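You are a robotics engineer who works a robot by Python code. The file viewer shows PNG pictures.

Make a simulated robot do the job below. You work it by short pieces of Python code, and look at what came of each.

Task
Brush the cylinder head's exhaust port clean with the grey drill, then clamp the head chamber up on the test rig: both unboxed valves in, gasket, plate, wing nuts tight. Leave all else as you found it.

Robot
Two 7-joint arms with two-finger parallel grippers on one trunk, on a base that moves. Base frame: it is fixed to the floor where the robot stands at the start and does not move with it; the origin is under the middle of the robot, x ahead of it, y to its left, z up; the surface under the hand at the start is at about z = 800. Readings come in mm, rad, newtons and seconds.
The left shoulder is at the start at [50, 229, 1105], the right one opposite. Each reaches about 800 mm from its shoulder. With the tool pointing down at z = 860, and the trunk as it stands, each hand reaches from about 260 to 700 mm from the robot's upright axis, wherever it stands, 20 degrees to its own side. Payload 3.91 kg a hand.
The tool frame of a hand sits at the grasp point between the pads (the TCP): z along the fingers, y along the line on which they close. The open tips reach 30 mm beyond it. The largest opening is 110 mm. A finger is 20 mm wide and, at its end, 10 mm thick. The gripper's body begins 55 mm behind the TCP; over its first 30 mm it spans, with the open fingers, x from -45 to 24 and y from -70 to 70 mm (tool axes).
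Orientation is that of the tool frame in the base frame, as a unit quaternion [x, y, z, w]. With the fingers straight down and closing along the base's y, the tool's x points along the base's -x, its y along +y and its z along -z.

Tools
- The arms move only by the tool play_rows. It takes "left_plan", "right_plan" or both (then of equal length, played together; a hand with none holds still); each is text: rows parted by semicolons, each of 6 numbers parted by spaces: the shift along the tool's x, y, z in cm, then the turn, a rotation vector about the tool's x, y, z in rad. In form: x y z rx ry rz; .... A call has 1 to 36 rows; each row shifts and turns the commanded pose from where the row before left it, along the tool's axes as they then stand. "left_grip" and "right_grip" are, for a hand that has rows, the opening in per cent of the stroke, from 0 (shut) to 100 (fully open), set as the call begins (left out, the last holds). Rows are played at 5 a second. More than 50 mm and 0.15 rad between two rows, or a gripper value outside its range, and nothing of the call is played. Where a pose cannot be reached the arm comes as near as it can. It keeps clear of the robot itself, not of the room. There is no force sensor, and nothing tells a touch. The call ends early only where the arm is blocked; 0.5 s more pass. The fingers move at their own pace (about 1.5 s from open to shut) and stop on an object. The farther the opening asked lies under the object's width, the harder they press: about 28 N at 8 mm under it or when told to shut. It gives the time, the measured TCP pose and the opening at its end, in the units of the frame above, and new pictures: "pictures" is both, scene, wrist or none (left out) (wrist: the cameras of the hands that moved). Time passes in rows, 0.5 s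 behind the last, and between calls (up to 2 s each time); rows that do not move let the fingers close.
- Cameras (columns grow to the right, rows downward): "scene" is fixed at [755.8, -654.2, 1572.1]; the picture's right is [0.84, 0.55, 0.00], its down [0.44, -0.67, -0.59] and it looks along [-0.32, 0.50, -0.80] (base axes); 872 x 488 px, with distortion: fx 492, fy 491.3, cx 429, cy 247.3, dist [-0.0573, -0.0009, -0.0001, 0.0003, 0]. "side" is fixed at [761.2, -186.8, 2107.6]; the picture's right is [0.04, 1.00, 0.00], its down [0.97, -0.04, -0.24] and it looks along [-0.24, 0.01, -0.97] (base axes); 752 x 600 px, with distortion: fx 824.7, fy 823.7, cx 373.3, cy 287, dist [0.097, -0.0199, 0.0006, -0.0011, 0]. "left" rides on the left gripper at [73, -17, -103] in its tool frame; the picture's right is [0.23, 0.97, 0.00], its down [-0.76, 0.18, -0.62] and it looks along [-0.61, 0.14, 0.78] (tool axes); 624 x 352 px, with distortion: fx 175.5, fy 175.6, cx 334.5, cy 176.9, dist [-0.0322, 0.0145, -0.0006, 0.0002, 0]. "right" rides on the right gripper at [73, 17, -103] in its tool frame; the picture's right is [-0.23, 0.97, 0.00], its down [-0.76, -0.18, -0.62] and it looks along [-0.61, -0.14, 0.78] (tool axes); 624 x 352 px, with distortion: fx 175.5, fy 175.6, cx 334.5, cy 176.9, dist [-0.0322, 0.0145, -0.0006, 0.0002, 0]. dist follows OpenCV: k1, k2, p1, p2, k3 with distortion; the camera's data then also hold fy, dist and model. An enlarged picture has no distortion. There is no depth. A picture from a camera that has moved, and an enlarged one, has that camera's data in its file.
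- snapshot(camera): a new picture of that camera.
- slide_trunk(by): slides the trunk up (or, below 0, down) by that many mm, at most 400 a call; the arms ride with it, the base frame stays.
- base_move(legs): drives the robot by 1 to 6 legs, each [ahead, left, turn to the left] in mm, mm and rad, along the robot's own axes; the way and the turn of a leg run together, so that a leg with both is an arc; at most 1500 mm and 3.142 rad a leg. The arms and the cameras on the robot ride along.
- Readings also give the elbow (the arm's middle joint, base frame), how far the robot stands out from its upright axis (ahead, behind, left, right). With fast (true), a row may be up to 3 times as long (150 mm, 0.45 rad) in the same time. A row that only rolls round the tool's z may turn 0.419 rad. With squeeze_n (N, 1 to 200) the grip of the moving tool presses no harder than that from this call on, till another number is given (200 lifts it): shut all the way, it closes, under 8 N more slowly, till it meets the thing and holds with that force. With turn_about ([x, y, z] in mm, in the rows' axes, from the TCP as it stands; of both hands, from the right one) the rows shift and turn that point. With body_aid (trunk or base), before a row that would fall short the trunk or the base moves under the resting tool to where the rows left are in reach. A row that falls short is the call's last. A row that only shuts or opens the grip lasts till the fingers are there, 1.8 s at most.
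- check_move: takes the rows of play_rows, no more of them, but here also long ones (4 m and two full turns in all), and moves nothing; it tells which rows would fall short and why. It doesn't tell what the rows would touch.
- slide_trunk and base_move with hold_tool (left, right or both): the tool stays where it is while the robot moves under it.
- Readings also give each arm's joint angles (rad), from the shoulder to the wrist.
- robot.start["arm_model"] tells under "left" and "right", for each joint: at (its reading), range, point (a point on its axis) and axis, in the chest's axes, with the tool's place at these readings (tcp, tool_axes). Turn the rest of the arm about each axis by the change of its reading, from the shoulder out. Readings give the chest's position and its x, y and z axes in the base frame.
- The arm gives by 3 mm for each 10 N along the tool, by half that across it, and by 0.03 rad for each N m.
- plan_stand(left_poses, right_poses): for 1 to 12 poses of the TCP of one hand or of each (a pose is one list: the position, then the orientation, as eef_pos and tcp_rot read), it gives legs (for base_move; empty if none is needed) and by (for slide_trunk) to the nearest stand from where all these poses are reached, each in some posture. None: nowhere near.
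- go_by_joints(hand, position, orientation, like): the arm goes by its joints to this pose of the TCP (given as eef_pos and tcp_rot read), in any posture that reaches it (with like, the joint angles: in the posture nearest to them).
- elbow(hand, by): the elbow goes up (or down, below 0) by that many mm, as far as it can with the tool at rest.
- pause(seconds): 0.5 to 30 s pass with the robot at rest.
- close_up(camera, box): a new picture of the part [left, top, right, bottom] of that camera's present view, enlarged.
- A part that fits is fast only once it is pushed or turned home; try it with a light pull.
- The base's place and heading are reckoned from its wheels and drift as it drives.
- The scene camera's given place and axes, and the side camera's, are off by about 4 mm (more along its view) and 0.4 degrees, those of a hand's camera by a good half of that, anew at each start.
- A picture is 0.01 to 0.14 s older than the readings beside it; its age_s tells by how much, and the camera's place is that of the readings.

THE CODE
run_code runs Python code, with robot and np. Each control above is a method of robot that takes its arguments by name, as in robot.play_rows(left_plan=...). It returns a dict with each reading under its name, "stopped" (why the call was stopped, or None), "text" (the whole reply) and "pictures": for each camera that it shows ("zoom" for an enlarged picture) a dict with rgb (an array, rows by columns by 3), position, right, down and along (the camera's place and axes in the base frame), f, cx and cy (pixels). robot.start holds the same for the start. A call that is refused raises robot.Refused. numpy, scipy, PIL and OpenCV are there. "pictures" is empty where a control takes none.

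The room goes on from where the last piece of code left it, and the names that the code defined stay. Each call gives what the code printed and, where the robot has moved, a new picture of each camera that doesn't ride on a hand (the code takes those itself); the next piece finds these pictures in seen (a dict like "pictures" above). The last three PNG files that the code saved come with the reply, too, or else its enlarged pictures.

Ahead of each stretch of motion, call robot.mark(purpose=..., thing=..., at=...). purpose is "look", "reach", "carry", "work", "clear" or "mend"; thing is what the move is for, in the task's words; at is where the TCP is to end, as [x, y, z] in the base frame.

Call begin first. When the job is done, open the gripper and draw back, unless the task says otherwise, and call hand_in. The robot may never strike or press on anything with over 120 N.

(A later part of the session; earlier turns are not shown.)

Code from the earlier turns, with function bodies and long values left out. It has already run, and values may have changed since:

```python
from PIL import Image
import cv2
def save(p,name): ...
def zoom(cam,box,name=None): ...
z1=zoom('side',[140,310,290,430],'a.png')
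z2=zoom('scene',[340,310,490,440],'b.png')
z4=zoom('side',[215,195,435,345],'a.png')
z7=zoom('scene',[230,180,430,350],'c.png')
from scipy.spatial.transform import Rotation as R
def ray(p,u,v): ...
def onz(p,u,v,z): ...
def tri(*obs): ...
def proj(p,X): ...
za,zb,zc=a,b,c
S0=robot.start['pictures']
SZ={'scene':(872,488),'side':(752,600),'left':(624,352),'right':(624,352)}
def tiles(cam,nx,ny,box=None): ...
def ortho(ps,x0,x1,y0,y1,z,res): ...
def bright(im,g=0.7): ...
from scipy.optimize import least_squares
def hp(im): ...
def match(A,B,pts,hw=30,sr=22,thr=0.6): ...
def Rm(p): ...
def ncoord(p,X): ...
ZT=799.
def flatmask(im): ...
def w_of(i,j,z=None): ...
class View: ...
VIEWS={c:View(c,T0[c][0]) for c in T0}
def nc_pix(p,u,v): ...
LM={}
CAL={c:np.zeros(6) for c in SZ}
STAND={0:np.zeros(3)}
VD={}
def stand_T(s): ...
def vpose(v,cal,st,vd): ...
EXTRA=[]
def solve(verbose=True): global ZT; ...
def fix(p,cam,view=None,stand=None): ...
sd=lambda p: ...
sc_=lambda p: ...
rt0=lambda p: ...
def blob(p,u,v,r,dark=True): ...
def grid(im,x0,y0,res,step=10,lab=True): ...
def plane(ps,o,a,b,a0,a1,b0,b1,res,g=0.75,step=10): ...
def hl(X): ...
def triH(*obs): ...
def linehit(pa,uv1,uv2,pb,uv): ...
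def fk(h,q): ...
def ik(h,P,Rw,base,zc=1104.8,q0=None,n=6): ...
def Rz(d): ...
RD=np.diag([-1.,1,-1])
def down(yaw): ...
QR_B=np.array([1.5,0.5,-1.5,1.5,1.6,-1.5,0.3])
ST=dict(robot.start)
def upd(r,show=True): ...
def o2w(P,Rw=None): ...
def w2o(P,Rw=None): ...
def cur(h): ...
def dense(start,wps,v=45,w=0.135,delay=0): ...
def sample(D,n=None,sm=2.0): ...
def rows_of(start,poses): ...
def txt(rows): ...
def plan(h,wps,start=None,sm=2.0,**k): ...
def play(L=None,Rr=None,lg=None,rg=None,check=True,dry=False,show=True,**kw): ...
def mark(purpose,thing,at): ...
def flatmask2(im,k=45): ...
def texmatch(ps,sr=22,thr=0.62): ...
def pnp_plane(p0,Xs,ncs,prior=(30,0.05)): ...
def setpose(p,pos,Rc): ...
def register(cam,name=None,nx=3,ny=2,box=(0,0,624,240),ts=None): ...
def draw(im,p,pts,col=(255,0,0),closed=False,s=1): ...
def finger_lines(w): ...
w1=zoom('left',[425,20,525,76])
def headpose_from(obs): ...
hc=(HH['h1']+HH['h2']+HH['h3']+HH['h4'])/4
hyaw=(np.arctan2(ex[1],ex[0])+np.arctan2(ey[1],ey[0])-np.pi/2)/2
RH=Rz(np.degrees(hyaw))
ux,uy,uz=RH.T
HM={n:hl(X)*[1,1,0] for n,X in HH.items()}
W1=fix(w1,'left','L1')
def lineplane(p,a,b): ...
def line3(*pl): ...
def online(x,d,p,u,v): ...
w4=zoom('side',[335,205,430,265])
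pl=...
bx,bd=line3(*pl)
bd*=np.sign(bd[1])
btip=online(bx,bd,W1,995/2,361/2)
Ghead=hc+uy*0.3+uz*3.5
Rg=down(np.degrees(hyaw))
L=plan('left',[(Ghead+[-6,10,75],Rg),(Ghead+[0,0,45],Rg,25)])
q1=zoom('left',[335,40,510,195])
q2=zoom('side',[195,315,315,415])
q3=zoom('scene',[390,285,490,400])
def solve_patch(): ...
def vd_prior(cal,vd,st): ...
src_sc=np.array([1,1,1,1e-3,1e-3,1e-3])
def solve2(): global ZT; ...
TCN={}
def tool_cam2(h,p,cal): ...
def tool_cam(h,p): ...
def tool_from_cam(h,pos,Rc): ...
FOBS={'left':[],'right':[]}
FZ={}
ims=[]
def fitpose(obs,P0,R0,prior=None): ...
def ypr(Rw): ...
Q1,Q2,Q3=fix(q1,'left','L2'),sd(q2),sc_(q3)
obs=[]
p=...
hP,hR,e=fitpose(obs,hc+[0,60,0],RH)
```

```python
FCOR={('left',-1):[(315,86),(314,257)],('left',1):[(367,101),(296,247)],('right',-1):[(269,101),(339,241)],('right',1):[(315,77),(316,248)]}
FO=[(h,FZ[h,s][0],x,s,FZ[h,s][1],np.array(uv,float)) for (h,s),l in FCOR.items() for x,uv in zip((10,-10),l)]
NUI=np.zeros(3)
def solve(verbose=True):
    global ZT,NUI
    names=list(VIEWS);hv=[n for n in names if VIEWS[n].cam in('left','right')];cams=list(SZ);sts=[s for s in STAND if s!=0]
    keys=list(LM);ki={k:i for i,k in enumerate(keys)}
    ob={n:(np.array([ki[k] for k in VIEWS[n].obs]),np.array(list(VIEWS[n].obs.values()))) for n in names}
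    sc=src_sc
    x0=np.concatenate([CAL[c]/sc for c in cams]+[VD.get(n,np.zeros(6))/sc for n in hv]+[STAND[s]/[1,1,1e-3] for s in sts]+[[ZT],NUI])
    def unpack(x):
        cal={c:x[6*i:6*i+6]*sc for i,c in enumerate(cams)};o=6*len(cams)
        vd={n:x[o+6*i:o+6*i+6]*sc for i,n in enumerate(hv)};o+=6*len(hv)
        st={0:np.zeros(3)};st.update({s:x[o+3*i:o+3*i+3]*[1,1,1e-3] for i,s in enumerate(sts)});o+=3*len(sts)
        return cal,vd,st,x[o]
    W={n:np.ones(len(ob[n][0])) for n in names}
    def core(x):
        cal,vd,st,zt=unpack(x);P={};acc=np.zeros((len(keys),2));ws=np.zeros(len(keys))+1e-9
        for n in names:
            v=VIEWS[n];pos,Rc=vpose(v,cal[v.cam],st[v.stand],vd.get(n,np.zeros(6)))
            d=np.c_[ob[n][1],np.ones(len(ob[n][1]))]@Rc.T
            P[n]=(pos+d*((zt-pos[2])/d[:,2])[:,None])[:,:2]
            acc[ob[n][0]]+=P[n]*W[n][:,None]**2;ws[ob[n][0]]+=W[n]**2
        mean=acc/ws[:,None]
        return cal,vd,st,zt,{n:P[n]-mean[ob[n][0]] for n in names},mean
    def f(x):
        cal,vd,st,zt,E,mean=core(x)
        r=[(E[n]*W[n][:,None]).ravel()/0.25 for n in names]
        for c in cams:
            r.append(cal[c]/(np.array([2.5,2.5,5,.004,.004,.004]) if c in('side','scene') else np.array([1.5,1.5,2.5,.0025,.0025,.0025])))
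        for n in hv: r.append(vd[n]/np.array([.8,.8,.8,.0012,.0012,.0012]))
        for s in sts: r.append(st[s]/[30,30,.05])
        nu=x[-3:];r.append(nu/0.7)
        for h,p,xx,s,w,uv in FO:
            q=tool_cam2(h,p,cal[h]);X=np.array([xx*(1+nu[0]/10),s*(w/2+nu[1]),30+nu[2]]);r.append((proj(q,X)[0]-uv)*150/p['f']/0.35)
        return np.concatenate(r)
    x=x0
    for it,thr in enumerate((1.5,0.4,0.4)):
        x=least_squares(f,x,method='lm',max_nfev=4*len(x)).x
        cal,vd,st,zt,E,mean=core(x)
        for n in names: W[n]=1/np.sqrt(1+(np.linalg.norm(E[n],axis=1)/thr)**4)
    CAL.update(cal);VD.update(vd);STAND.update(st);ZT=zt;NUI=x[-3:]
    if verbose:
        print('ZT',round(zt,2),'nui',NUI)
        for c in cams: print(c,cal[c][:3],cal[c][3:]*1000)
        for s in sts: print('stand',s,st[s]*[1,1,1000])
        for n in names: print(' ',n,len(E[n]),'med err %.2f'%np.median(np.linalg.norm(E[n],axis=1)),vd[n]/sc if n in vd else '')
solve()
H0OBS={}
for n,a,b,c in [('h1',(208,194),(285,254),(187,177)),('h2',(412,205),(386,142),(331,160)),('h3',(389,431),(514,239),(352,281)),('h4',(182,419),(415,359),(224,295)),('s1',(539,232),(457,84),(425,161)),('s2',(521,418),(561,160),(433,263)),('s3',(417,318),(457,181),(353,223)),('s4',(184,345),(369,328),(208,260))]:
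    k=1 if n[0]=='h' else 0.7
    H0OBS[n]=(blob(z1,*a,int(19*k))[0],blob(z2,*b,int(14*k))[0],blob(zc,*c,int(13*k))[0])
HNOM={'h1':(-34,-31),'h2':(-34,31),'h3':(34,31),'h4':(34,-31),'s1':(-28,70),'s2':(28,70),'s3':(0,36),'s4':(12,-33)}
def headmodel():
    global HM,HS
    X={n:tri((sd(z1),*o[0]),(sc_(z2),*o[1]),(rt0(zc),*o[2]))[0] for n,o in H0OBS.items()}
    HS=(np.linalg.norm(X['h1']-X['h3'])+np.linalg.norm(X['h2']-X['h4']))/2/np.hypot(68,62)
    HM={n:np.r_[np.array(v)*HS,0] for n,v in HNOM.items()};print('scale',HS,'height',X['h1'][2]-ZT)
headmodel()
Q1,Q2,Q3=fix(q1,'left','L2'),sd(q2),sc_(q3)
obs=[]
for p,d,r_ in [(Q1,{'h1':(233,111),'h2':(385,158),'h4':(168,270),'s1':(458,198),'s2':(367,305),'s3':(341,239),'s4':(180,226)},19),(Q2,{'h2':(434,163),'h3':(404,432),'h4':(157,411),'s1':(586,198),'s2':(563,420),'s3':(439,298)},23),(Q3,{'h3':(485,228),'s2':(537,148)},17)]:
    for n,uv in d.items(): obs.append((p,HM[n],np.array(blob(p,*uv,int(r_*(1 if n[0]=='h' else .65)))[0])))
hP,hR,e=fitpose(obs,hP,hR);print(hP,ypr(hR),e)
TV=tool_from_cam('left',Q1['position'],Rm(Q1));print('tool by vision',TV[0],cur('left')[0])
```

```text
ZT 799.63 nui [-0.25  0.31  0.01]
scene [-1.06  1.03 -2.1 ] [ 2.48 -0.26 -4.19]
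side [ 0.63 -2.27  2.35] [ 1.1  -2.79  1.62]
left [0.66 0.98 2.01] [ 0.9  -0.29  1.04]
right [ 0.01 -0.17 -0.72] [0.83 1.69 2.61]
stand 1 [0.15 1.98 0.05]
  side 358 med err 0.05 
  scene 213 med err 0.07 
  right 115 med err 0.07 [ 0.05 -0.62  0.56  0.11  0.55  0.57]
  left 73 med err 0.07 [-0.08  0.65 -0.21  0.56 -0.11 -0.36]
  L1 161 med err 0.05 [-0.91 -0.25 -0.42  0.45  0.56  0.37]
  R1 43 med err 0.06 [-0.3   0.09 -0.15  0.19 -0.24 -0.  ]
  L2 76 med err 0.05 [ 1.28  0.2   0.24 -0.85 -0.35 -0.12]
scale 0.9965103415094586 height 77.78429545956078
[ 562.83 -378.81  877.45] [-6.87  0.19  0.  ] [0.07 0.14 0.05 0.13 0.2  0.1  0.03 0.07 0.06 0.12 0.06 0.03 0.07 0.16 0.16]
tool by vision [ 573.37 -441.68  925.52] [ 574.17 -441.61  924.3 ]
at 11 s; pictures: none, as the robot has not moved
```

```python
def findholes(p,P,Rw,names=None,tol=0.22):
    out=[]
    for n in names or HM:
        W=P+Rw@HM[n];uv=proj(p,W)[0];dep=(W-p['position'])@p['along'];dia={'h':8.6,'s':5.8}[n[0]]*(0.82 if n=='s3' else 0.68 if n=='s4' else 1)
        th=np.linspace(0,2*np.pi,24,endpoint=False);ring=proj(p,W+(np.c_[np.cos(th),np.sin(th),0*th]*dia/2)@Rw.T)
        e0=np.array(cv2.fitEllipse(ring.astype(np.float32))[1]);r_=int(e0.max()*0.5*1.55+2);h,w=p['rgb'].shape[:2]
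        if dep<0 or not(r_*.7<uv[0]<w-r_*.7 and r_*.7<uv[1]<h-r_*.7): continue
        try:
            c,e=blob(p,*uv,r_);c,e=blob(p,*c,r_)
        except Exception as ex: continue
        if np.all(abs(np.sort(e)/np.sort(e0)-1)<tol) and np.linalg.norm(np.array(c)-uv)<r_*1.2: out.append((n,np.array(c)-(ring.mean(0)*0+np.array(cv2.fitEllipse(ring.astype(np.float32))[0])-uv)))
    return out
def zoom_at(cam,X,rad,pose=None):
    p=fix(robot.snapshot(camera=cam)['pictures'][cam],cam) if cam in('left','right') else fix(S0[cam],cam)
    if pose is not None: p=setpose(p,*pose)
    X=np.array(X,float);uv=proj(p,[X+rad*np.array(d) for d in(p['right'],-p['right'],p['down'],-p['down'])]);W,Hh=SZ[cam]
    bx=[int(max(0,uv[:,0].min())),int(max(0,uv[:,1].min())),int(min(W,uv[:,0].max()+1)),int(min(Hh,uv[:,1].max()+1))]
    z=zoom(cam,bx);return setpose(z,p['position'],Rm(p))
def head_fit(ps,P,Rw,verbose=True):
    for it in range(2):
        obs=[];names=[]
        for i,p in enumerate(ps):
            for n,uv in findholes(p,P,Rw): obs.append((p,HM[n],uv));names.append((i,n))
        if len(obs)<4: print('too few',names);return P,Rw
        P,Rw,e=fitpose(obs,P,Rw)
    if verbose: print('head',P,ypr(Rw),[(i,n,round(x,2)) for (i,n),x in zip(names,e)])
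    return P,Rw
def vis(h,name=None,**k):
    pos,Rc,ts=register(h,name,**k);T=tool_from_cam(h,pos,Rc);print(' tool by vision',T[0],'reading',cur(h)[0],'z',T[1][:,2]*100);return T,(pos,Rc)
Rg=down(ypr(hR)[0]);Ghead=hP+hR@[0,0.3,0]+[0,0,3.5]
mark('reach','cylinder head',Ghead)
play(plan('left',[(Ghead+[0,0,40],Rg,30)],start=TV))
TV,CP=vis('left','L3')
ps=[zoom_at('left',hP+hR@[0,12,0],70,CP),zoom_at('side',hP+hR@[0,15,0],75)]
hP,hR=head_fit(ps,hP,hR);print('TCP in head',hR.T@(TV[0]-hP),np.degrees(R.from_matrix((hR@RD).T@TV[1]).as_rotvec()))
save(ps[0],'a.png');save(ps[1],'b.png')
```

```text
t 12.1 stopped: None
  left [ 563.16 -377.02  922.2 ] yaw -7.1 z [   0.02    0.4  -100.  ] w 103.0 q [ 1.53  0.01 -1.48  1.11  1.49 -1.64  0.8 ]
  right [ 555.88 -721.12 1047.8 ] yaw 9.3 z [   0.18    0.22 -100.  ] w 110.2 q [-0.55  2.21  0.55  1.62  2.1  -1.46  0.36]
left inliers 88 of 100 med 0.07 dpos [ 1.47  0.78 -0.09] drot mrad [ 0.83  1.19 -0.14]
 tool by vision [ 563.64 -378.69  921.42] reading [ 563.16 -377.02  922.2 ] z [  -0.14    0.24 -100.  ]
head [ 562.97 -378.88  877.4 ] [-6.84  0.06  0.1 ] [(0, 'h1', np.float64(0.06)), (0, 'h2', np.float64(0.12)), (0, 'h3', np.float64(0.07)), (0, 'h4', np.float64(0.11)), (0, 's1', np.float64(0.06)), (0, 's3', np.float64(0.06)), (0, 's4', np.float64(0.08)), (1, 'h3', np.float64(0.14)), (1, 's1', np.float64(0.18)), (1, 's2', np.float64(0.16))]
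TCP in head [ 0.61  0.19 44.02] [-0.23  0.05  0.37]
at 12 s; pictures: scene, side, a.png, b.png
```

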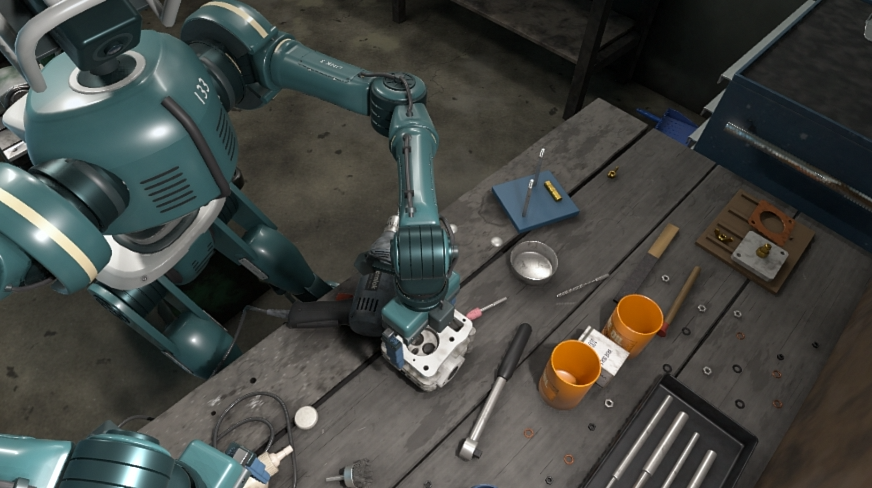

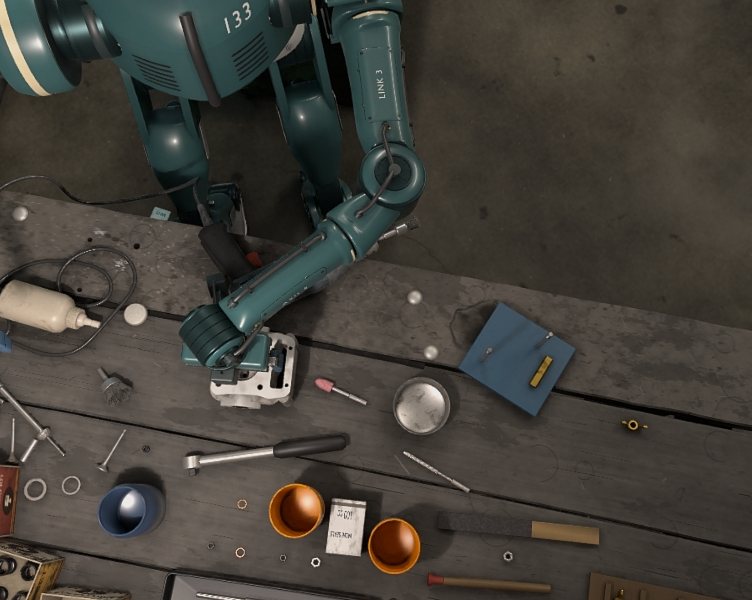

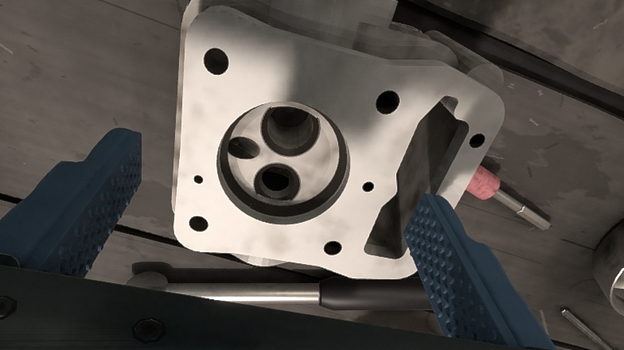

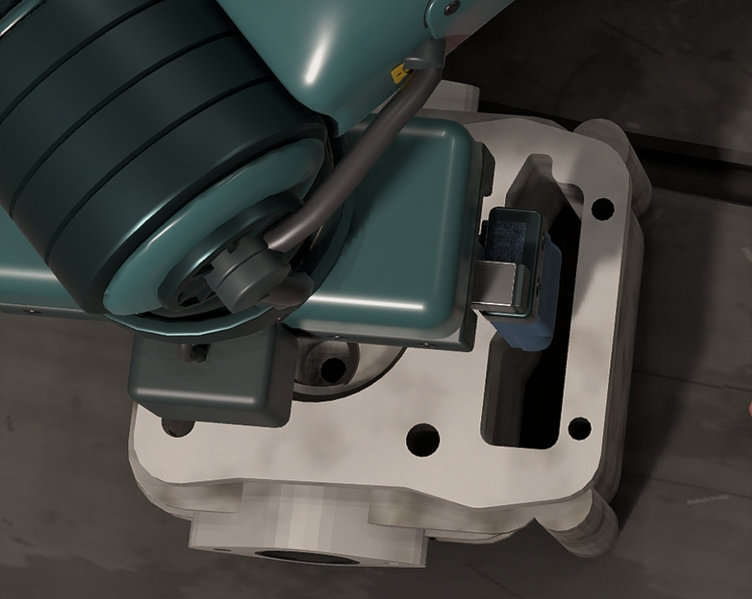

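```python
Rg=down(ypr(hR)[0]);Ghead=hP+hR@[0,0.3,0]+[0,0,3.5]
mark('reach','cylinder head',Ghead)
r=play(plan('left',[(Ghead,Rg,12)],start=TV,sm=1.5))
if not r['stopped'] and abs(cur('left')[0][2]-Ghead[2])<3:
    play([np.zeros(6)],lg=0)
TV,CP=vis('left')
ps=[zoom_at('left',hP+hR@[0,8,0],65,CP),zoom_at('side',hP+hR@[0,15,0],75),zoom_at('scene',hP+hR@[0,15,0],75)]
hP,hR=head_fit(ps,hP,hR);print('TCP in head',hR.T@(TV[0]-hP),np.degrees(R.from_matrix((hR@RD).T@TV[1]).as_rotvec()))
save(ps[0],'a.png');save(ps[2],'b.png')
```

```text
t 13.6 stopped: None
  left [ 562.36 -378.32  880.6 ] yaw -7.1 z [   0.22    0.39 -100.  ] w 103.0 q [ 1.47  0.01 -1.53  1.11  1.47 -1.56  0.81]
  right [ 555.98 -721.12 1047.5 ] yaw 9.3 z [  -0.02    0.2  -100.  ] w 110.2 q [-0.55  2.21  0.55  1.62  2.1  -1.46  0.36]
t 14.4 stopped: None
  left [ 562.36 -378.22  880.5 ] yaw -6.4 z [   0.01    0.2  -100.  ] w 91.8 q [ 1.47  0.01 -1.53  1.11  1.46 -1.56  0.82]
  right [ 555.98 -721.12 1047.5 ] yaw 9.4 z [  -0.02    0.2  -100.  ] w 110.2 q [-0.55  2.21  0.55  1.62  2.1  -1.46  0.36]
left inliers 47 of 55 med 0.08 dpos [-0.24 -0.18  0.15] drot mrad [-1.04  0.68  0.49]
 tool by vision [ 562.19 -378.74  880.34] reading [ 562.36 -378.22  880.5 ] z [   0.09    0.2  -100.  ]
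head [ 562.97 -378.85  877.3 ] [-6.81  0.16  0.04] [(0, 'h1', np.float64(0.07)), (0, 'h2', np.float64(0.02)), (0, 's1', np.float64(0.02)), (0, 's3', np.float64(0.05)), (0, 's4', np.float64(0.11)), (1, 'h3', np.float64(0.05)), (1, 's1', np.float64(0.11)), (1, 's2', np.float64(0.09)), (2, 'h3', np.float64(0.02)), (2, 'h4', np.float64(0.03)), (2, 's2', np.float64(0.04)), (2, 's4', np.float64(0.04))]
TCP in head [-0.79  0.01  3.04] [-0.17 -0.19 -0.26]
at 14 s; pictures: scene, side, a.png, b.png
```

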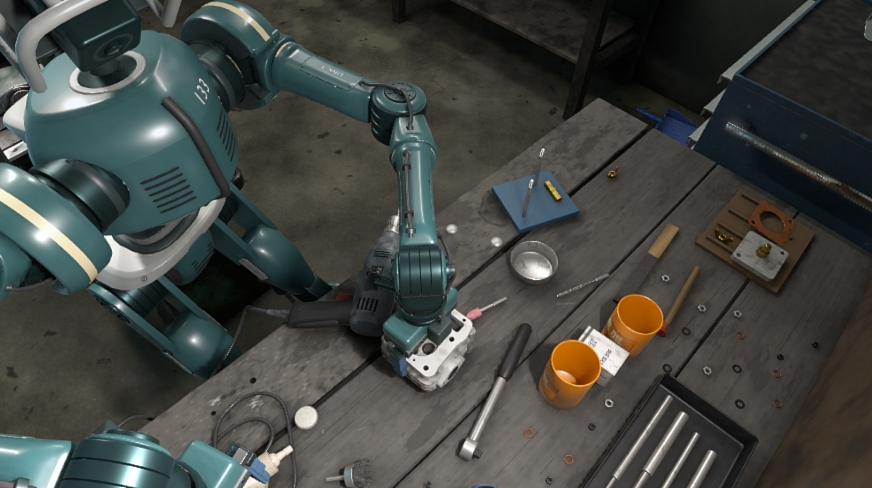

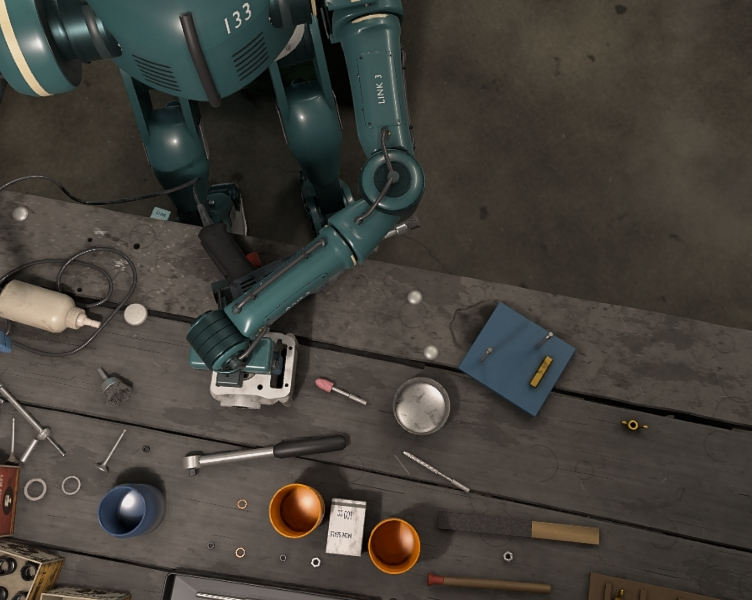

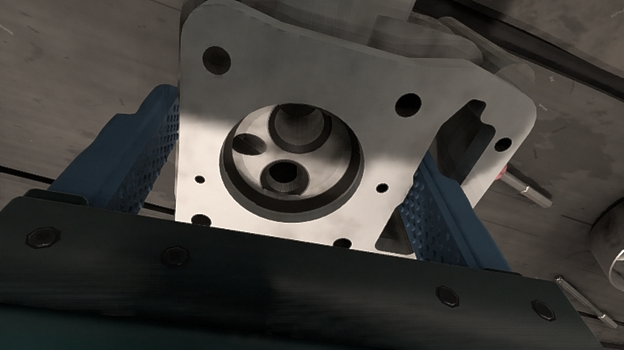

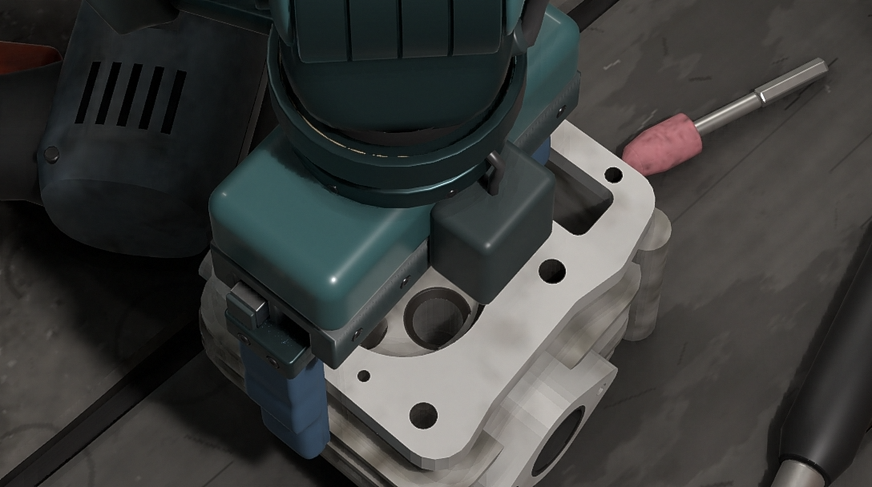

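```python
HinT=(TV[1].T@(hP-TV[0]),TV[1].T@hR)
def head_in_hand(T=None,CP=None,extra=(),verbose=True):
    global HinT
    p0=robot.snapshot(camera='left')['pictures']['left'];q=tool_cam('left',p0)
    z=zoom_at('left',HinT[0]+HinT[1]@[0,8,0],65,(q['position'],Rm(q)))
    P,Rw=head_fit([z],*HinT,verbose=False)
    print('in-hand change',P-HinT[0],np.degrees(R.from_matrix(Rw@HinT[1].T).as_rotvec()),len(findholes(z,P,Rw)))
    return (P,Rw),z
HinT0=HinT
HinT,_=head_in_hand()
mark('carry','cylinder head',TV[0]+[-10,25,100])
play(plan('left',[(TV[0]+[0,0,25],None,14),(TV[0]+[-4,25,102],None,28)],start=TV))
H1,z=head_in_hand();save(z,'a.png')
```

```text
in-hand change [ 0.05 -0.09 -0.12] [ 0.01 -0.08  0.03] 5
t 18.5 stopped: None
  left [ 559.26 -352.92  985.  ] yaw -6.5 z [  -0.01   -0.2  -100.  ] w 91.8 q [ 1.6   0.09 -1.4   1.18  1.53 -1.74  0.82]
  right [ 557.98 -720.82 1050.6 ] yaw 9.4 z [  -0.02    0.2  -100.  ] w 110.2 q [-0.56  2.21  0.54  1.63  2.1  -1.44  0.36]
in-hand change [ 0.01 -0.    0.01] [-0.07  0.05 -0.06] 5
at 19 s; pictures: scene, side, a.png
```

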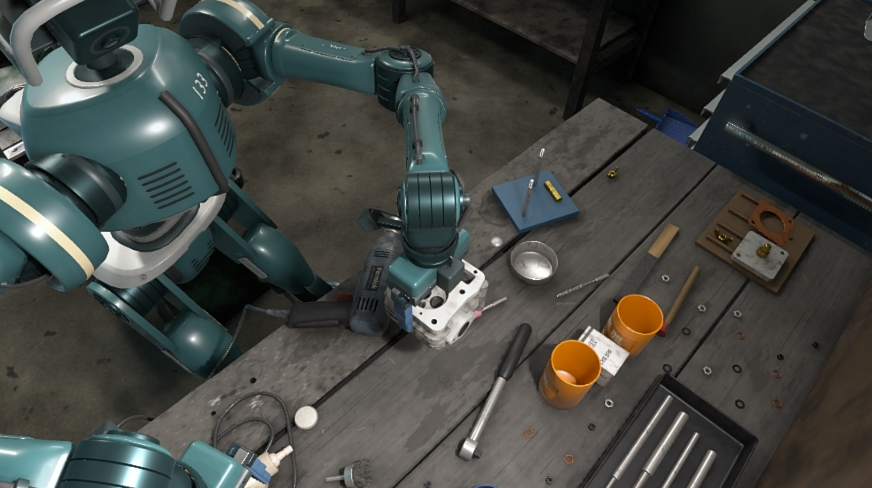

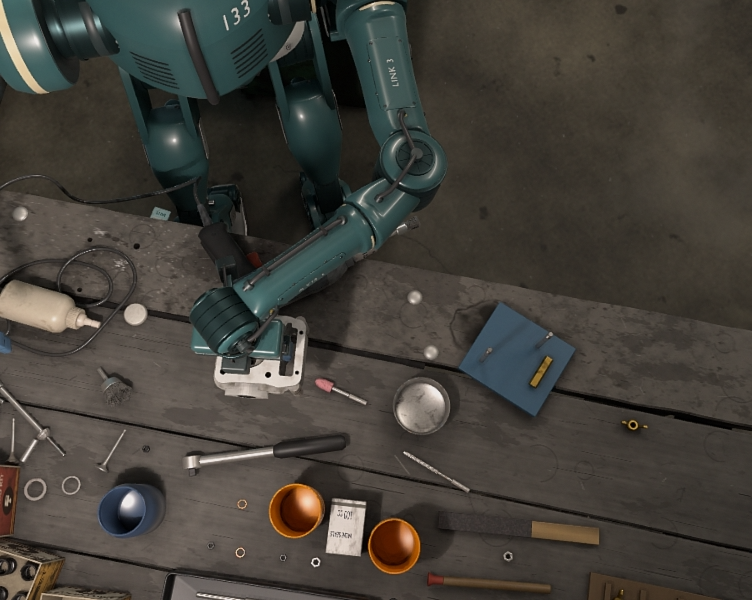

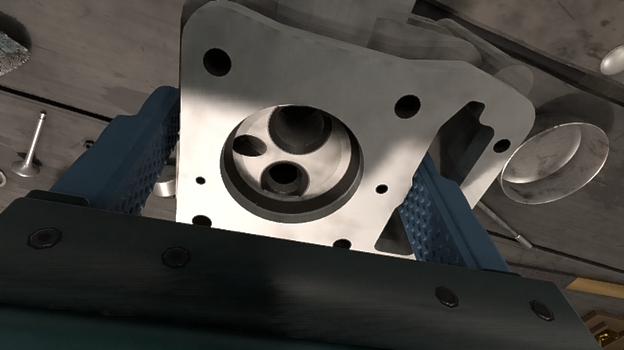

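```python
HinT=H1
W1=fix(w1,'left','L1')
pl=[lineplane(W1,(400/2,371/2),(800/2,364/2)),lineplane(sd(w4),(392,310),(560,232)),lineplane(sc_(z7),(520+457/4,10+345/4),(520+527/4,10+85/4))]
bx,bd=line3(*pl);bd*=np.sign(bd[1]);btip=online(bx,bd,W1,995/2,361/2);print(bd,btip)
PORT=np.array([62.1,0,-33.0])
def head_for(mouth,axis):
    x=-np.array(axis)/np.linalg.norm(axis);y=np.cross([0,0,1],x);y/=np.linalg.norm(y);Rw=np.stack([x,y,np.cross(x,y)],1)
    return mouth-Rw@PORT,Rw
def tool_for(P,Rw,inT=None):
    inT=inT or HinT;Rt=Rw@inT[1].T;return P-Rt@inT[0],Rt
Tb=tool_for(*head_for(btip+bd*18,bd));print(Tb[0])
L=plan('left',[(Tb[0]+bd*18+[15,0,112],Tb[1],42),(Tb[0]+bd*10+[0,0,30],Tb[1],30),(Tb[0],Tb[1],15)])
mark('carry','cylinder head',Tb[0])
r=play(L)
```

```text
[-0.4   0.92  0.02] [333.33 -98.55 831.24]
[301.66 -24.97 868.77]
t 22.7 stopped: None
  left [300.34 -22.33 863.9 ] yaw -66.6 z [ -0.51   1.77 -99.98] w 91.8 q [ 1.14  1.51 -1.32  2.27  1.42 -1.46 -0.56]
  right [ 557.08 -720.72 1048.8 ] yaw 9.4 z [   0.    0. -100.] w 110.2 q [-0.55  2.21  0.55  1.62  2.1  -1.45  0.36]
at 23 s; pictures: scene, side
```

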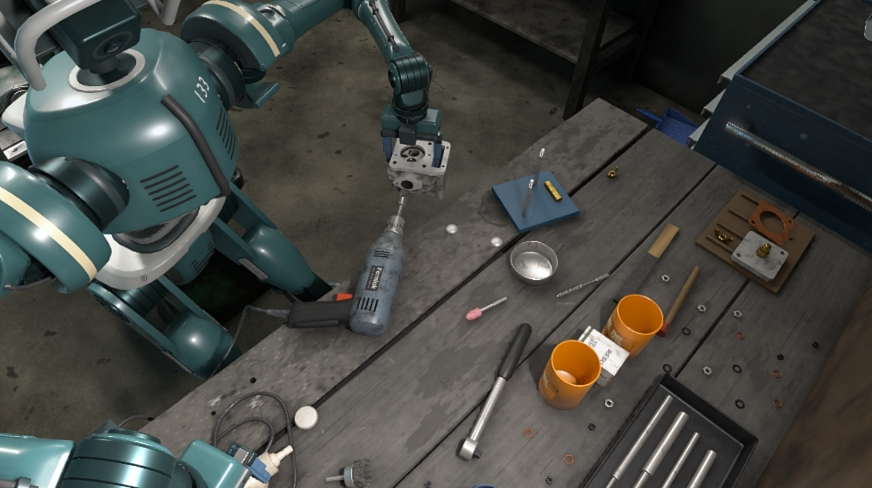

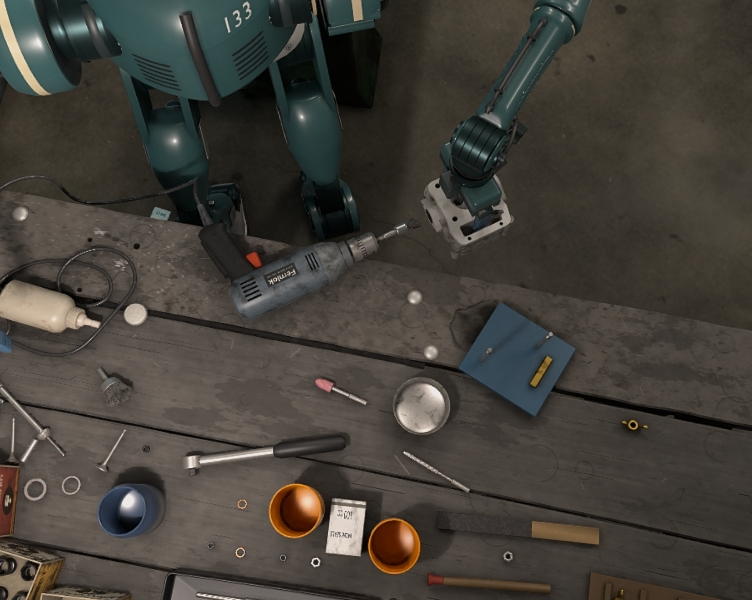

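```python
def head_now(verbose=True):
    T=cur('left');P=T[0]+T[1]@HinT[0];Rw=T[1]@HinT[1]
    ps=[zoom_at('side',P+Rw@[0,15,0],72),zoom_at('scene',P+Rw@[0,15,0],72)]
    P2,R2=head_fit(ps,P,Rw,verbose)
    if verbose: print(' vs reading',P2-P,np.degrees(R.from_matrix(R2@Rw.T).as_rotvec()))
    return P2,R2,ps
hP,hR,ps=head_now()
print('mouth',hP+hR@PORT,'axis',hR[:,0],ST['chest position'])
pz=zoom_at('scene',hP+hR@PORT,32);Image.fromarray(bright(pz['rgb'],0.55)).save('a.png');port_before=pz
dz=zoom_at('side',[400,-385,830],85);dz2=zoom_at('scene',[400,-385,830],85)
Image.fromarray(np.hstack([plane([dz],[0,0,826],[1,0,0],[0,1,0],320,470,-470,-320,0.22,g=0.5,step=10),plane([dz2],[0,0,826],[1,0,0],[0,1,0],320,470,-470,-320,0.22,g=0.5,step=10)])).save('b.png')
save(ps[0],'c.png')
```

```text
head [302.07 -25.33 862.33] [-66.82   0.15  -1.15] [(0, 'h3', np.float64(0.08)), (0, 's1', np.float64(0.11)), (0, 's2', np.float64(0.06)), (1, 'h2', np.float64(0.02)), (1, 'h3', np.float64(0.05)), (1, 'h4', np.float64(0.01)), (1, 's1', np.float64(0.05)), (1, 's2', np.float64(0.06)), (1, 's3', np.float64(0.05)), (1, 's4', np.float64(0.01))]
 vs reading [ 1.56 -2.34  1.38] [ 0.03 -0.31  0.05]
mouth [326.42 -81.75 828.13] axis [ 0.39 -0.92 -0.02] [49.3, -419.4, 1107.7]
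at 23 s; pictures: a.png, b.png, c.png
```

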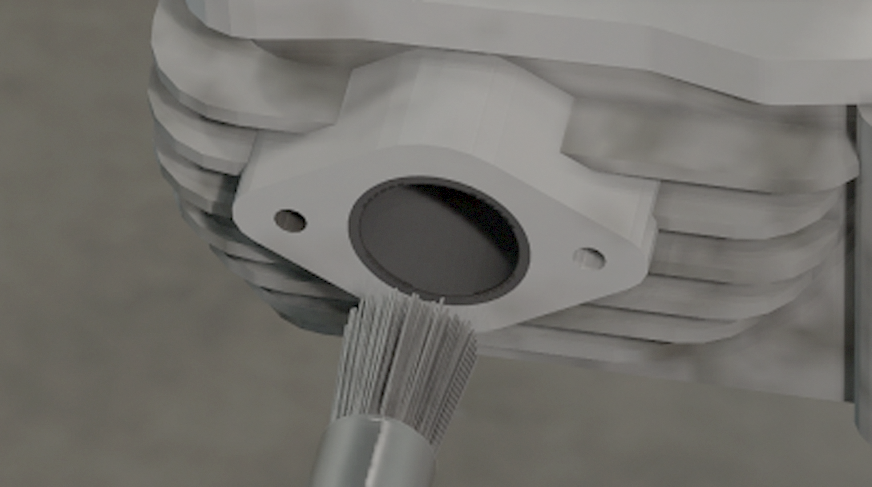

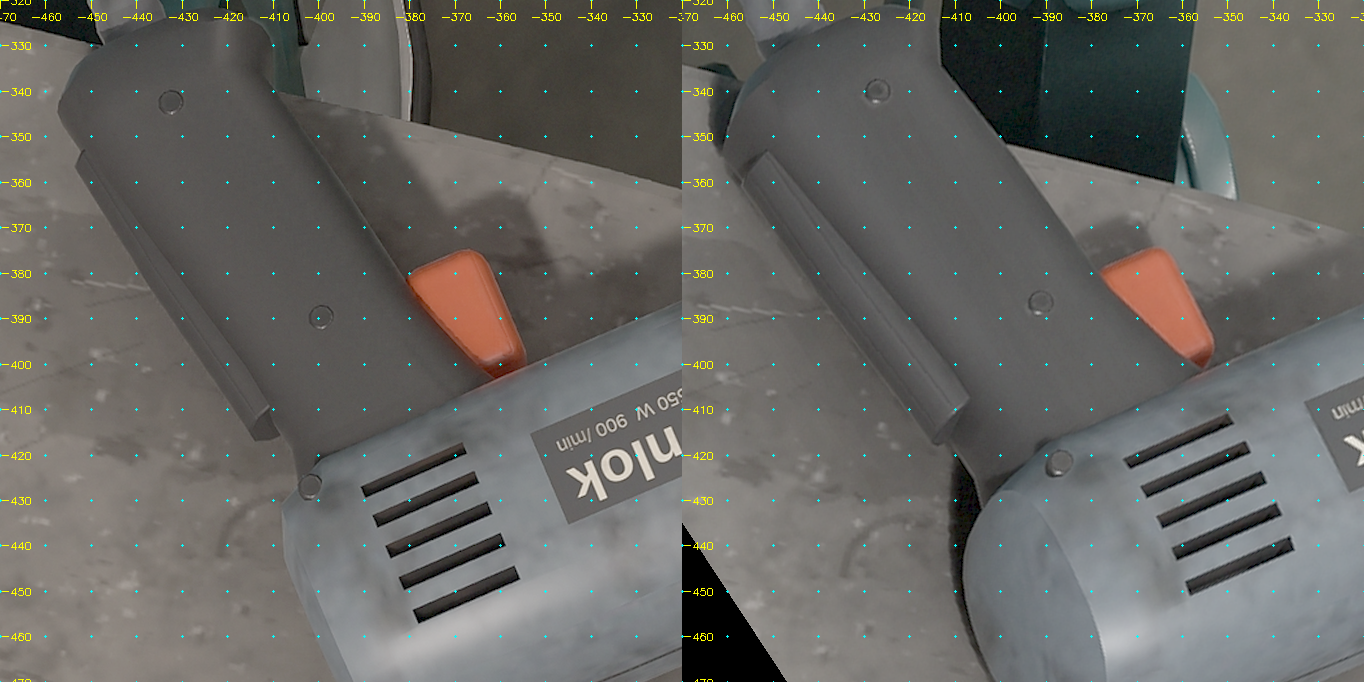

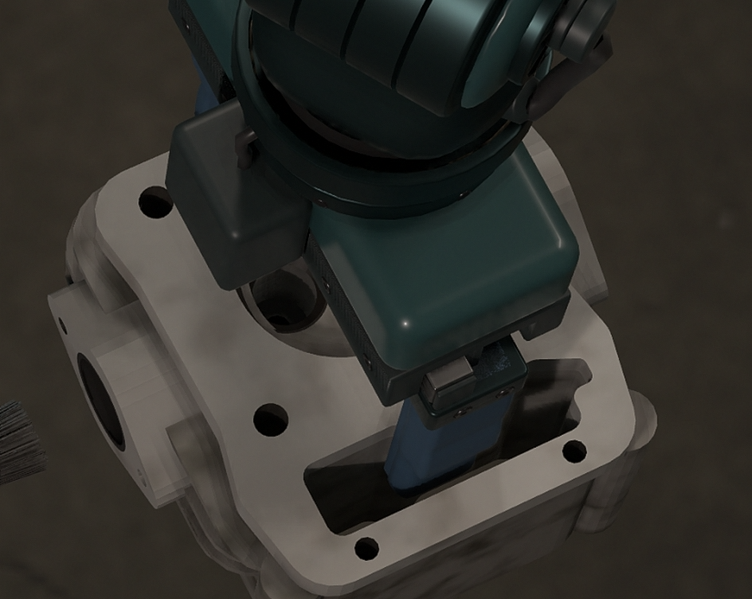

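```python
g=register('left','L4',box=(0,0,624,260))
solve();headmodel()
def base_now():
    c=np.array(ST['chest position']);a=np.array(ST['chest axes'][0]);return (c[0],c[1],np.arctan2(a[1],a[0])),c[2]
Gd=np.array([397.9,-391.7,838]);Rd=down(32.6)
b,zc_=base_now()
qg,e,el=ik('right',*w2o(Gd+[0,0,62],Rd),b,zc_,q0=QR_B);print(qg,e,el)
q0=np.array(ST['right_joint angles']);Rb=Rz(np.degrees(b[2]))
for t in np.linspace(0,1,11):
    p,Rr,pts,_=fk('right',q0+(qg-q0)*t);print(round(t,1),Rb@p+[b[0],b[1],zc_],(Rb@Rr)[:,2],Rb@pts[3]+[b[0],b[1],zc_])
s=cur('right')
play(Rr=plan('right',[(Gd+[0,0,62],Rd)]),dry=True)
```

```text
left inliers 24 of 25 med 0.10 dpos [-0.13 -1.38 -0.26] drot mrad [-0.46  0.4   0.03]
ZT 798.99 nui [-0.29  0.08 -0.09]
scene [-0.94  1.54 -2.35] [ 2.48 -0.07 -3.93]
side [ 0.61 -1.91  1.97] [ 1.02 -2.74  1.93]
left [0.7  0.98 2.7 ] [ 1.13 -0.53  1.38]
right [ 0.02 -0.21 -0.25] [0.8  1.55 2.83]
stand 1 [0.34 1.78 0.07]
  side 369 med err 0.05 
  scene 215 med err 0.07 
  right 115 med err 0.07 [ 0.01 -0.64  0.55  0.13  0.49  0.59]
  left 73 med err 0.07 [-0.01  0.71 -0.32  0.35 -0.08 -0.45]
  L1 161 med err 0.05 [-0.84 -0.41 -0.7   0.25  0.6   0.3 ]
  R1 43 med err 0.06 [-0.46 -0.12 -0.32  0.24 -0.3   0.05]
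  L2 76 med err 0.06 [ 1.26 -0.05 -0.02 -1.16 -0.35 -0.22]
  L3 88 med err 0.06 [0.67 0.87 0.79 0.71 0.65 0.64]
  L4 24 med err 0.09 [-0.44  0.12  0.35 -0.18 -0.67 -0.24]
scale 0.997198463895319 height 77.84092885356597
[ 1.7   0.39 -1.76  2.02  1.62 -1.39  1.22] 0.00024693615283544743 [ 440.7  -686.43 1142.27]
0.0 [ 558.02 -722.41 1048.27] [ 0. -0. -1.] [ 290.07 -857.07 1263.93]
0.1 [ 533.09 -790.14 1032.09] [ 0.02  0.07 -1.  ] [ 243.77 -898.25 1237.07]
0.2 [ 508.58 -818.79  993.54] [ 0.02  0.18 -0.98] [ 212.57 -926.35 1191.53]
0.3 [ 494.56 -805.43  946.13] [ 0.01  0.31 -0.95] [ 202.39 -939.34 1136.08]
0.4 [ 491.78 -754.8   905.71] [-0.04  0.43 -0.9 ] [ 215.1  -936.44 1081.28]
0.5 [ 492.98 -678.2   883.22] [-0.1   0.51 -0.85] [ 248.17 -918.25 1037.51]
0.6 [ 488.15 -590.76  880.38] [-0.18  0.53 -0.83] [ 295.2  -886.59 1013.12]
0.7 [ 470.89 -508.12  890.07] [-0.24  0.48 -0.84] [ 347.21 -844.26 1012.86]
0.8 [ 442.81 -443.21  900.99] [-0.25  0.36 -0.9 ] [ 394.35 -794.57 1037.27]
0.9 [ 413.76 -404.16  904.47] [-0.17  0.19 -0.97] [ 427.68 -740.93 1082.71]
1.0 [ 397.54 -393.47  900.  ] [-0.  0. -1.] [ 440.7  -686.43 1142.27]
11 rows; check: right hand would fall short: row 9, 10, 11 (row 9: joint 1, 2 at its end (1 is at the shoulder); short by 39.0 mm and 0.035 rad; another posture of the arm reaches the last pose; with body_aid the robot looks for a place from which the rows are in reach)
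at 23 s; pictures: scene, side, 172_zoom.png, 173_zoom.png, 174_zoom.png
```

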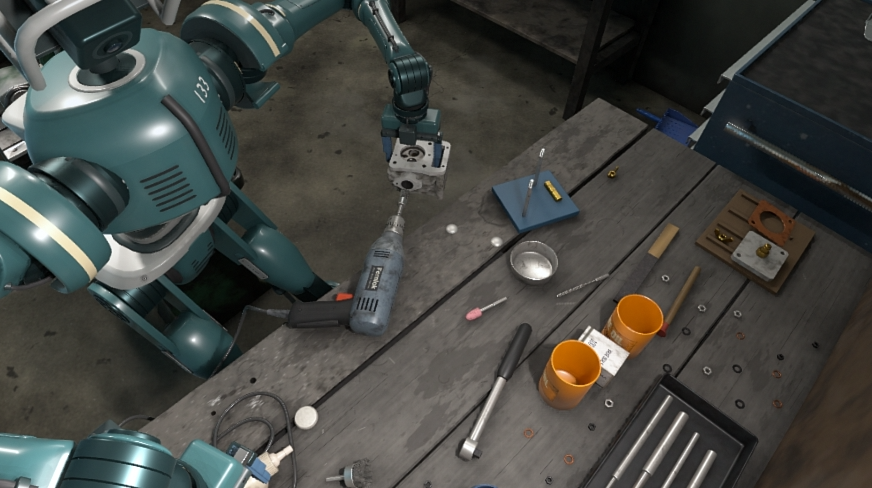

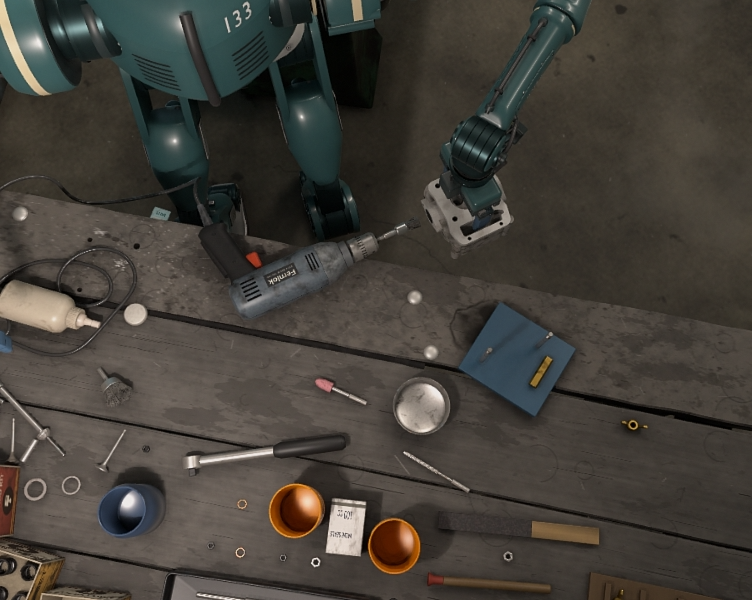

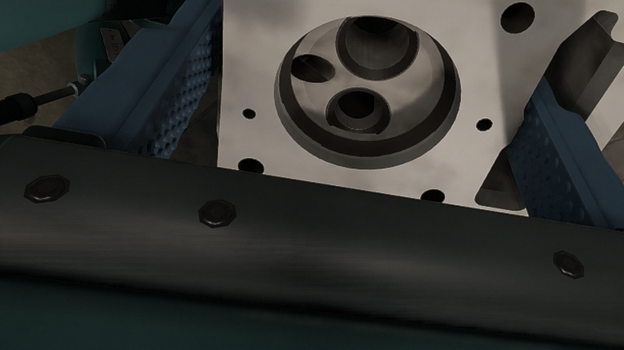

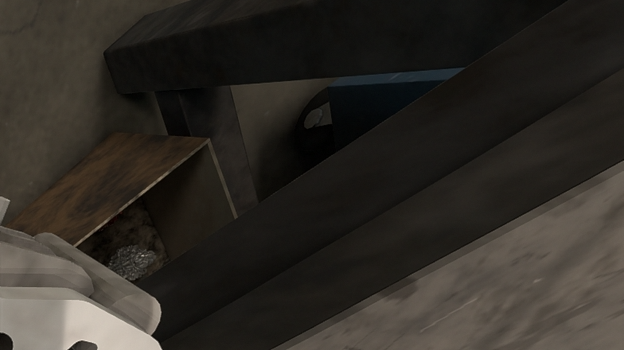

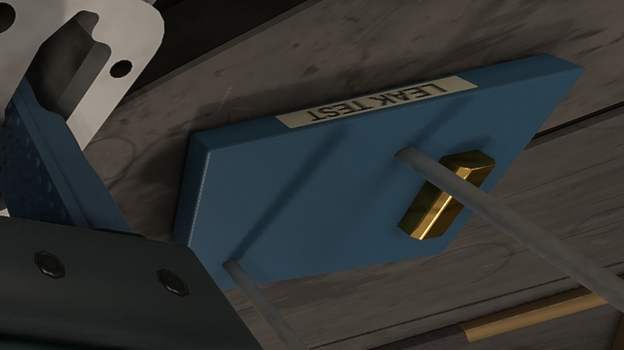

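```python
dz=sd(dz);dz2=sc_(dz2) if False else dz2
Pm=Gd+[4,-12,140]
qg,e,el=ik('right',*w2o(Pm,Rd),b,zc_,q0=QR_B);print(qg,e,el)
low=[]
for t in np.linspace(0,1,21):
    p,Rr,pts,_=fk('right',q0+(qg-q0)*t);P=Rb@p+[b[0],b[1],zc_];Rw=Rb@Rr
    low.append(min((P+Rw@[0,s*65,30])[2] for s in(-1,1)))
print(np.round(low))
if min(low)>885:
    mark('reach','grey drill',Gd)
    Po,Ro=w2o(Pm,Rd)
    r=upd(robot.go_by_joints(hand='right',position=Po.tolist(),orientation=R.from_matrix(Ro).as_quat().tolist(),like=qg.tolist()))
    if not r['stopped']:
        play(Rr=plan('right',[(Gd+[0,0,52],Rd,35)]),rg=84)
        TR,CR=vis('right','R2')
        p=robot.snapshot(camera='right')['pictures']['right']
        Image.fromarray(p['rgb']).resize((1248,704),Image.LANCZOS).save('a.png')
```

```text
[ 1.9   0.43 -1.71  2.02  1.84 -1.45  1.15] 0.0002668161764155474 [ 425.24 -703.6  1199.33]
[1018. 1016. 1007.  991.  971.  948.  927.  908.  893.  883.  878.  879.  884.  892.  901.  911.  920.  928.  935.  941.  948.]
at 23 s; pictures: none, as the robot has not moved
```

```python
Pm=Gd+[4,-12,170]
qg,e,el=ik('right',*w2o(Pm,Rd),b,zc_,q0=QR_B);print(qg,e,el)
low=[]
for t in np.linspace(0,1,21):
    p,Rr,pts,_=fk('right',q0+(qg-q0)*t);P=Rb@p+[b[0],b[1],zc_];Rw=Rb@Rr
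    low.append(min((P+Rw@[0,s*65,30])[2] for s in(-1,1)))
print(np.round(low))
if min(low)>885:
    mark('reach','grey drill',Gd)
    Po,Ro=w2o(Pm,Rd)
    r=upd(robot.go_by_joints(hand='right',position=Po.tolist(),orientation=R.from_matrix(Ro).as_quat().tolist(),like=qg.tolist()))
    if not r['stopped']:
        play(Rr=plan('right',[(Gd+[0,0,52],Rd,35)]),rg=84)
        TR,CR=vis('right','R2')
        p=robot.snapshot(camera='right')['pictures']['right']
        Image.fromarray(p['rgb']).resize((1248,704),Image.LANCZOS).save('a.png')
```

```text
[ 1.97  0.44 -1.68  2.    1.93 -1.48  1.12] 0.00029719028704847686 [ 418.29 -705.04 1218.03]
[1018. 1018. 1010.  995.  977.  956.  936.  919.  906.  898.  896.  899.  905.  915.  926.  937.  947.  956.  964.  970.  978.]
t 28.6 stopped: None
  left [300.54 -22.54 863.9 ] yaw -66.6 z [ -0.51   1.77 -99.98] w 91.8 q [ 1.04  1.51 -1.23  2.27  1.41 -1.46 -0.56]
  right [ 401.76 -404.13 1009.5 ] yaw 32.6 z [  -0.25    0.14 -100.  ] w 110.2 q [ 1.93  0.44 -1.64  2.    1.9  -1.51  1.13]
t 30.1 stopped: None
  left [300.54 -22.54 863.8 ] yaw -66.6 z [ -0.51   1.77 -99.98] w 91.8 q [ 1.04  1.51 -1.24  2.27  1.41 -1.46 -0.56]
  right [ 399.46 -391.23  886.9 ] yaw 32.6 z [  -0.19   -0.06 -100.  ] w 84.0 q [ 1.72  0.37 -1.83  2.01  1.61 -1.33  1.21]
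right inliers 40 of 44 med 0.13 dpos [-0.88 -0.64  0.49] drot mrad [-2.99  1.53  0.59]
 tool by vision [ 398.86 -392.86  888.61] reading [ 399.46 -391.23  886.9 ] z [  -0.34   -0.15 -100.  ]
at 30 s; pictures: scene, side, a.png
```

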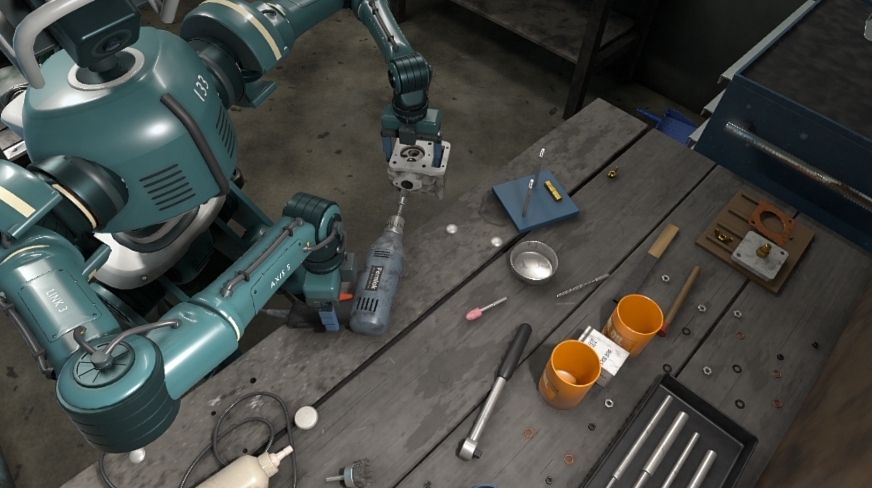

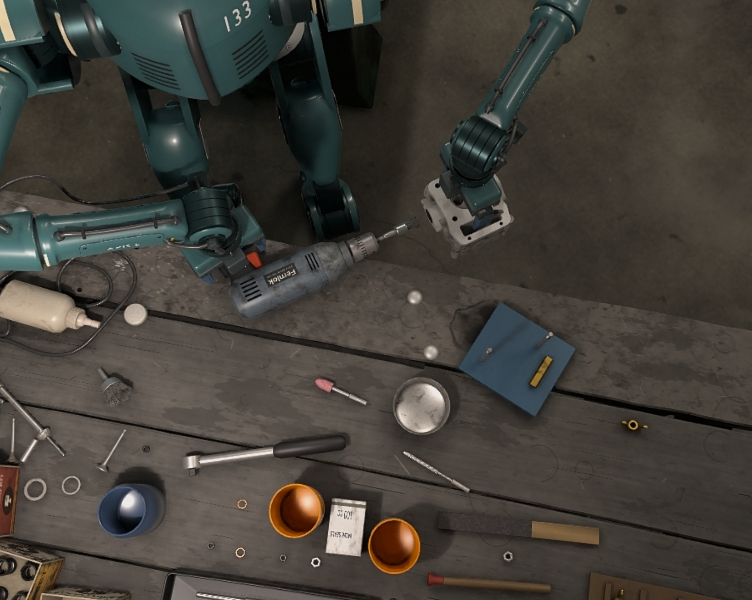

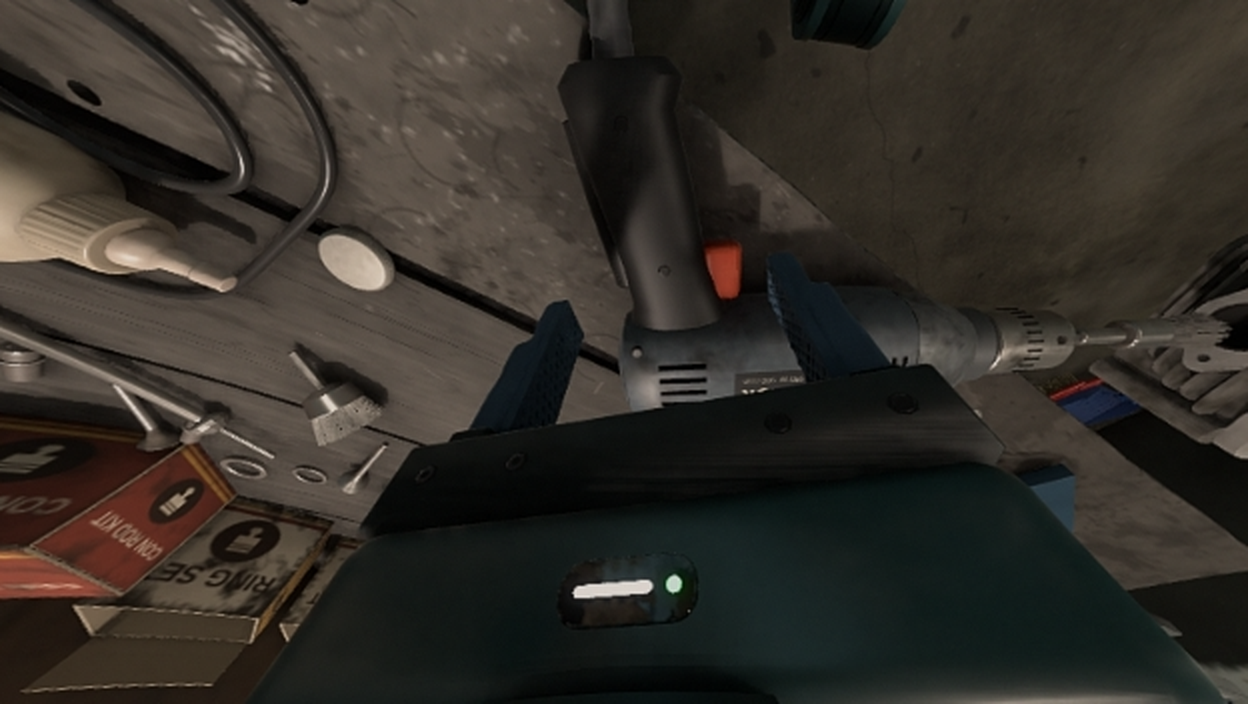

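```python
z=zoom_at('right',[398,-388,826],60,CR)
im=plane([z],[0,0,826],[1,0,0],[0,1,0],330,460,-460,-320,0.2,g=0.5,step=10)
Gd=np.array([397.9,-391.7,ZT+38])
for s in(-1,1):
    c=np.array([Gd+Rd@[x,s*y,0] for x,y in((10,42),(10,52),(-10,52),(-10,42))])
    cv2.polylines(im,[np.round(np.c_[(c[:,1]+460)/0.2,(c[:,0]-330)/0.2]).astype(np.int32)],True,(0,255,0),1)
Image.fromarray(im).save('a.png')
mark('reach','grey drill',Gd)
r=play(Rr=plan('right',[(Gd,Rd,15)],start=TR,sm=1.5))
chuck0=zoom_at('side',btip-bd*60,62);save(chuck0,'b.png')
if not r['stopped'] and abs(cur('right')[0][2]-Gd[2])<4:
    mark('work','grey drill trigger',Gd)
    play(Rr=[np.zeros(6)],rg=0)
    c1=zoom_at('side',btip-bd*60,62);c2=zoom_at('side',btip-bd*60,62)
    Image.fromarray(np.hstack([c1['rgb'],c2['rgb']])).save('c.png')
```

```text
t 31.6 stopped: None
  left [300.74 -22.54 864.3 ] yaw -66.6 z [ -0.51   1.77 -99.98] w 91.8 q [ 1.05  1.51 -1.24  2.27  1.41 -1.46 -0.56]
  right [ 396.56 -391.13  837.2 ] yaw 32.5 z [   0.38    0.11 -100.  ] w 84.0 q [ 1.63  0.35 -1.91  1.99  1.49 -1.26  1.24]
t 32.8 stopped: None
  left [300.34 -22.44 863.8 ] yaw -66.6 z [ -0.51   1.77 -99.98] w 91.8 q [ 1.05  1.51 -1.24  2.27  1.41 -1.46 -0.56]
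  right [ 396.56 -390.63  837.6 ] yaw 32.4 z [   0.46    0.55 -100.  ] w 57.2 q [ 1.63  0.35 -1.91  1.99  1.49 -1.25  1.24]
at 33 s; pictures: scene, side, a.png, b.png, c.png
```

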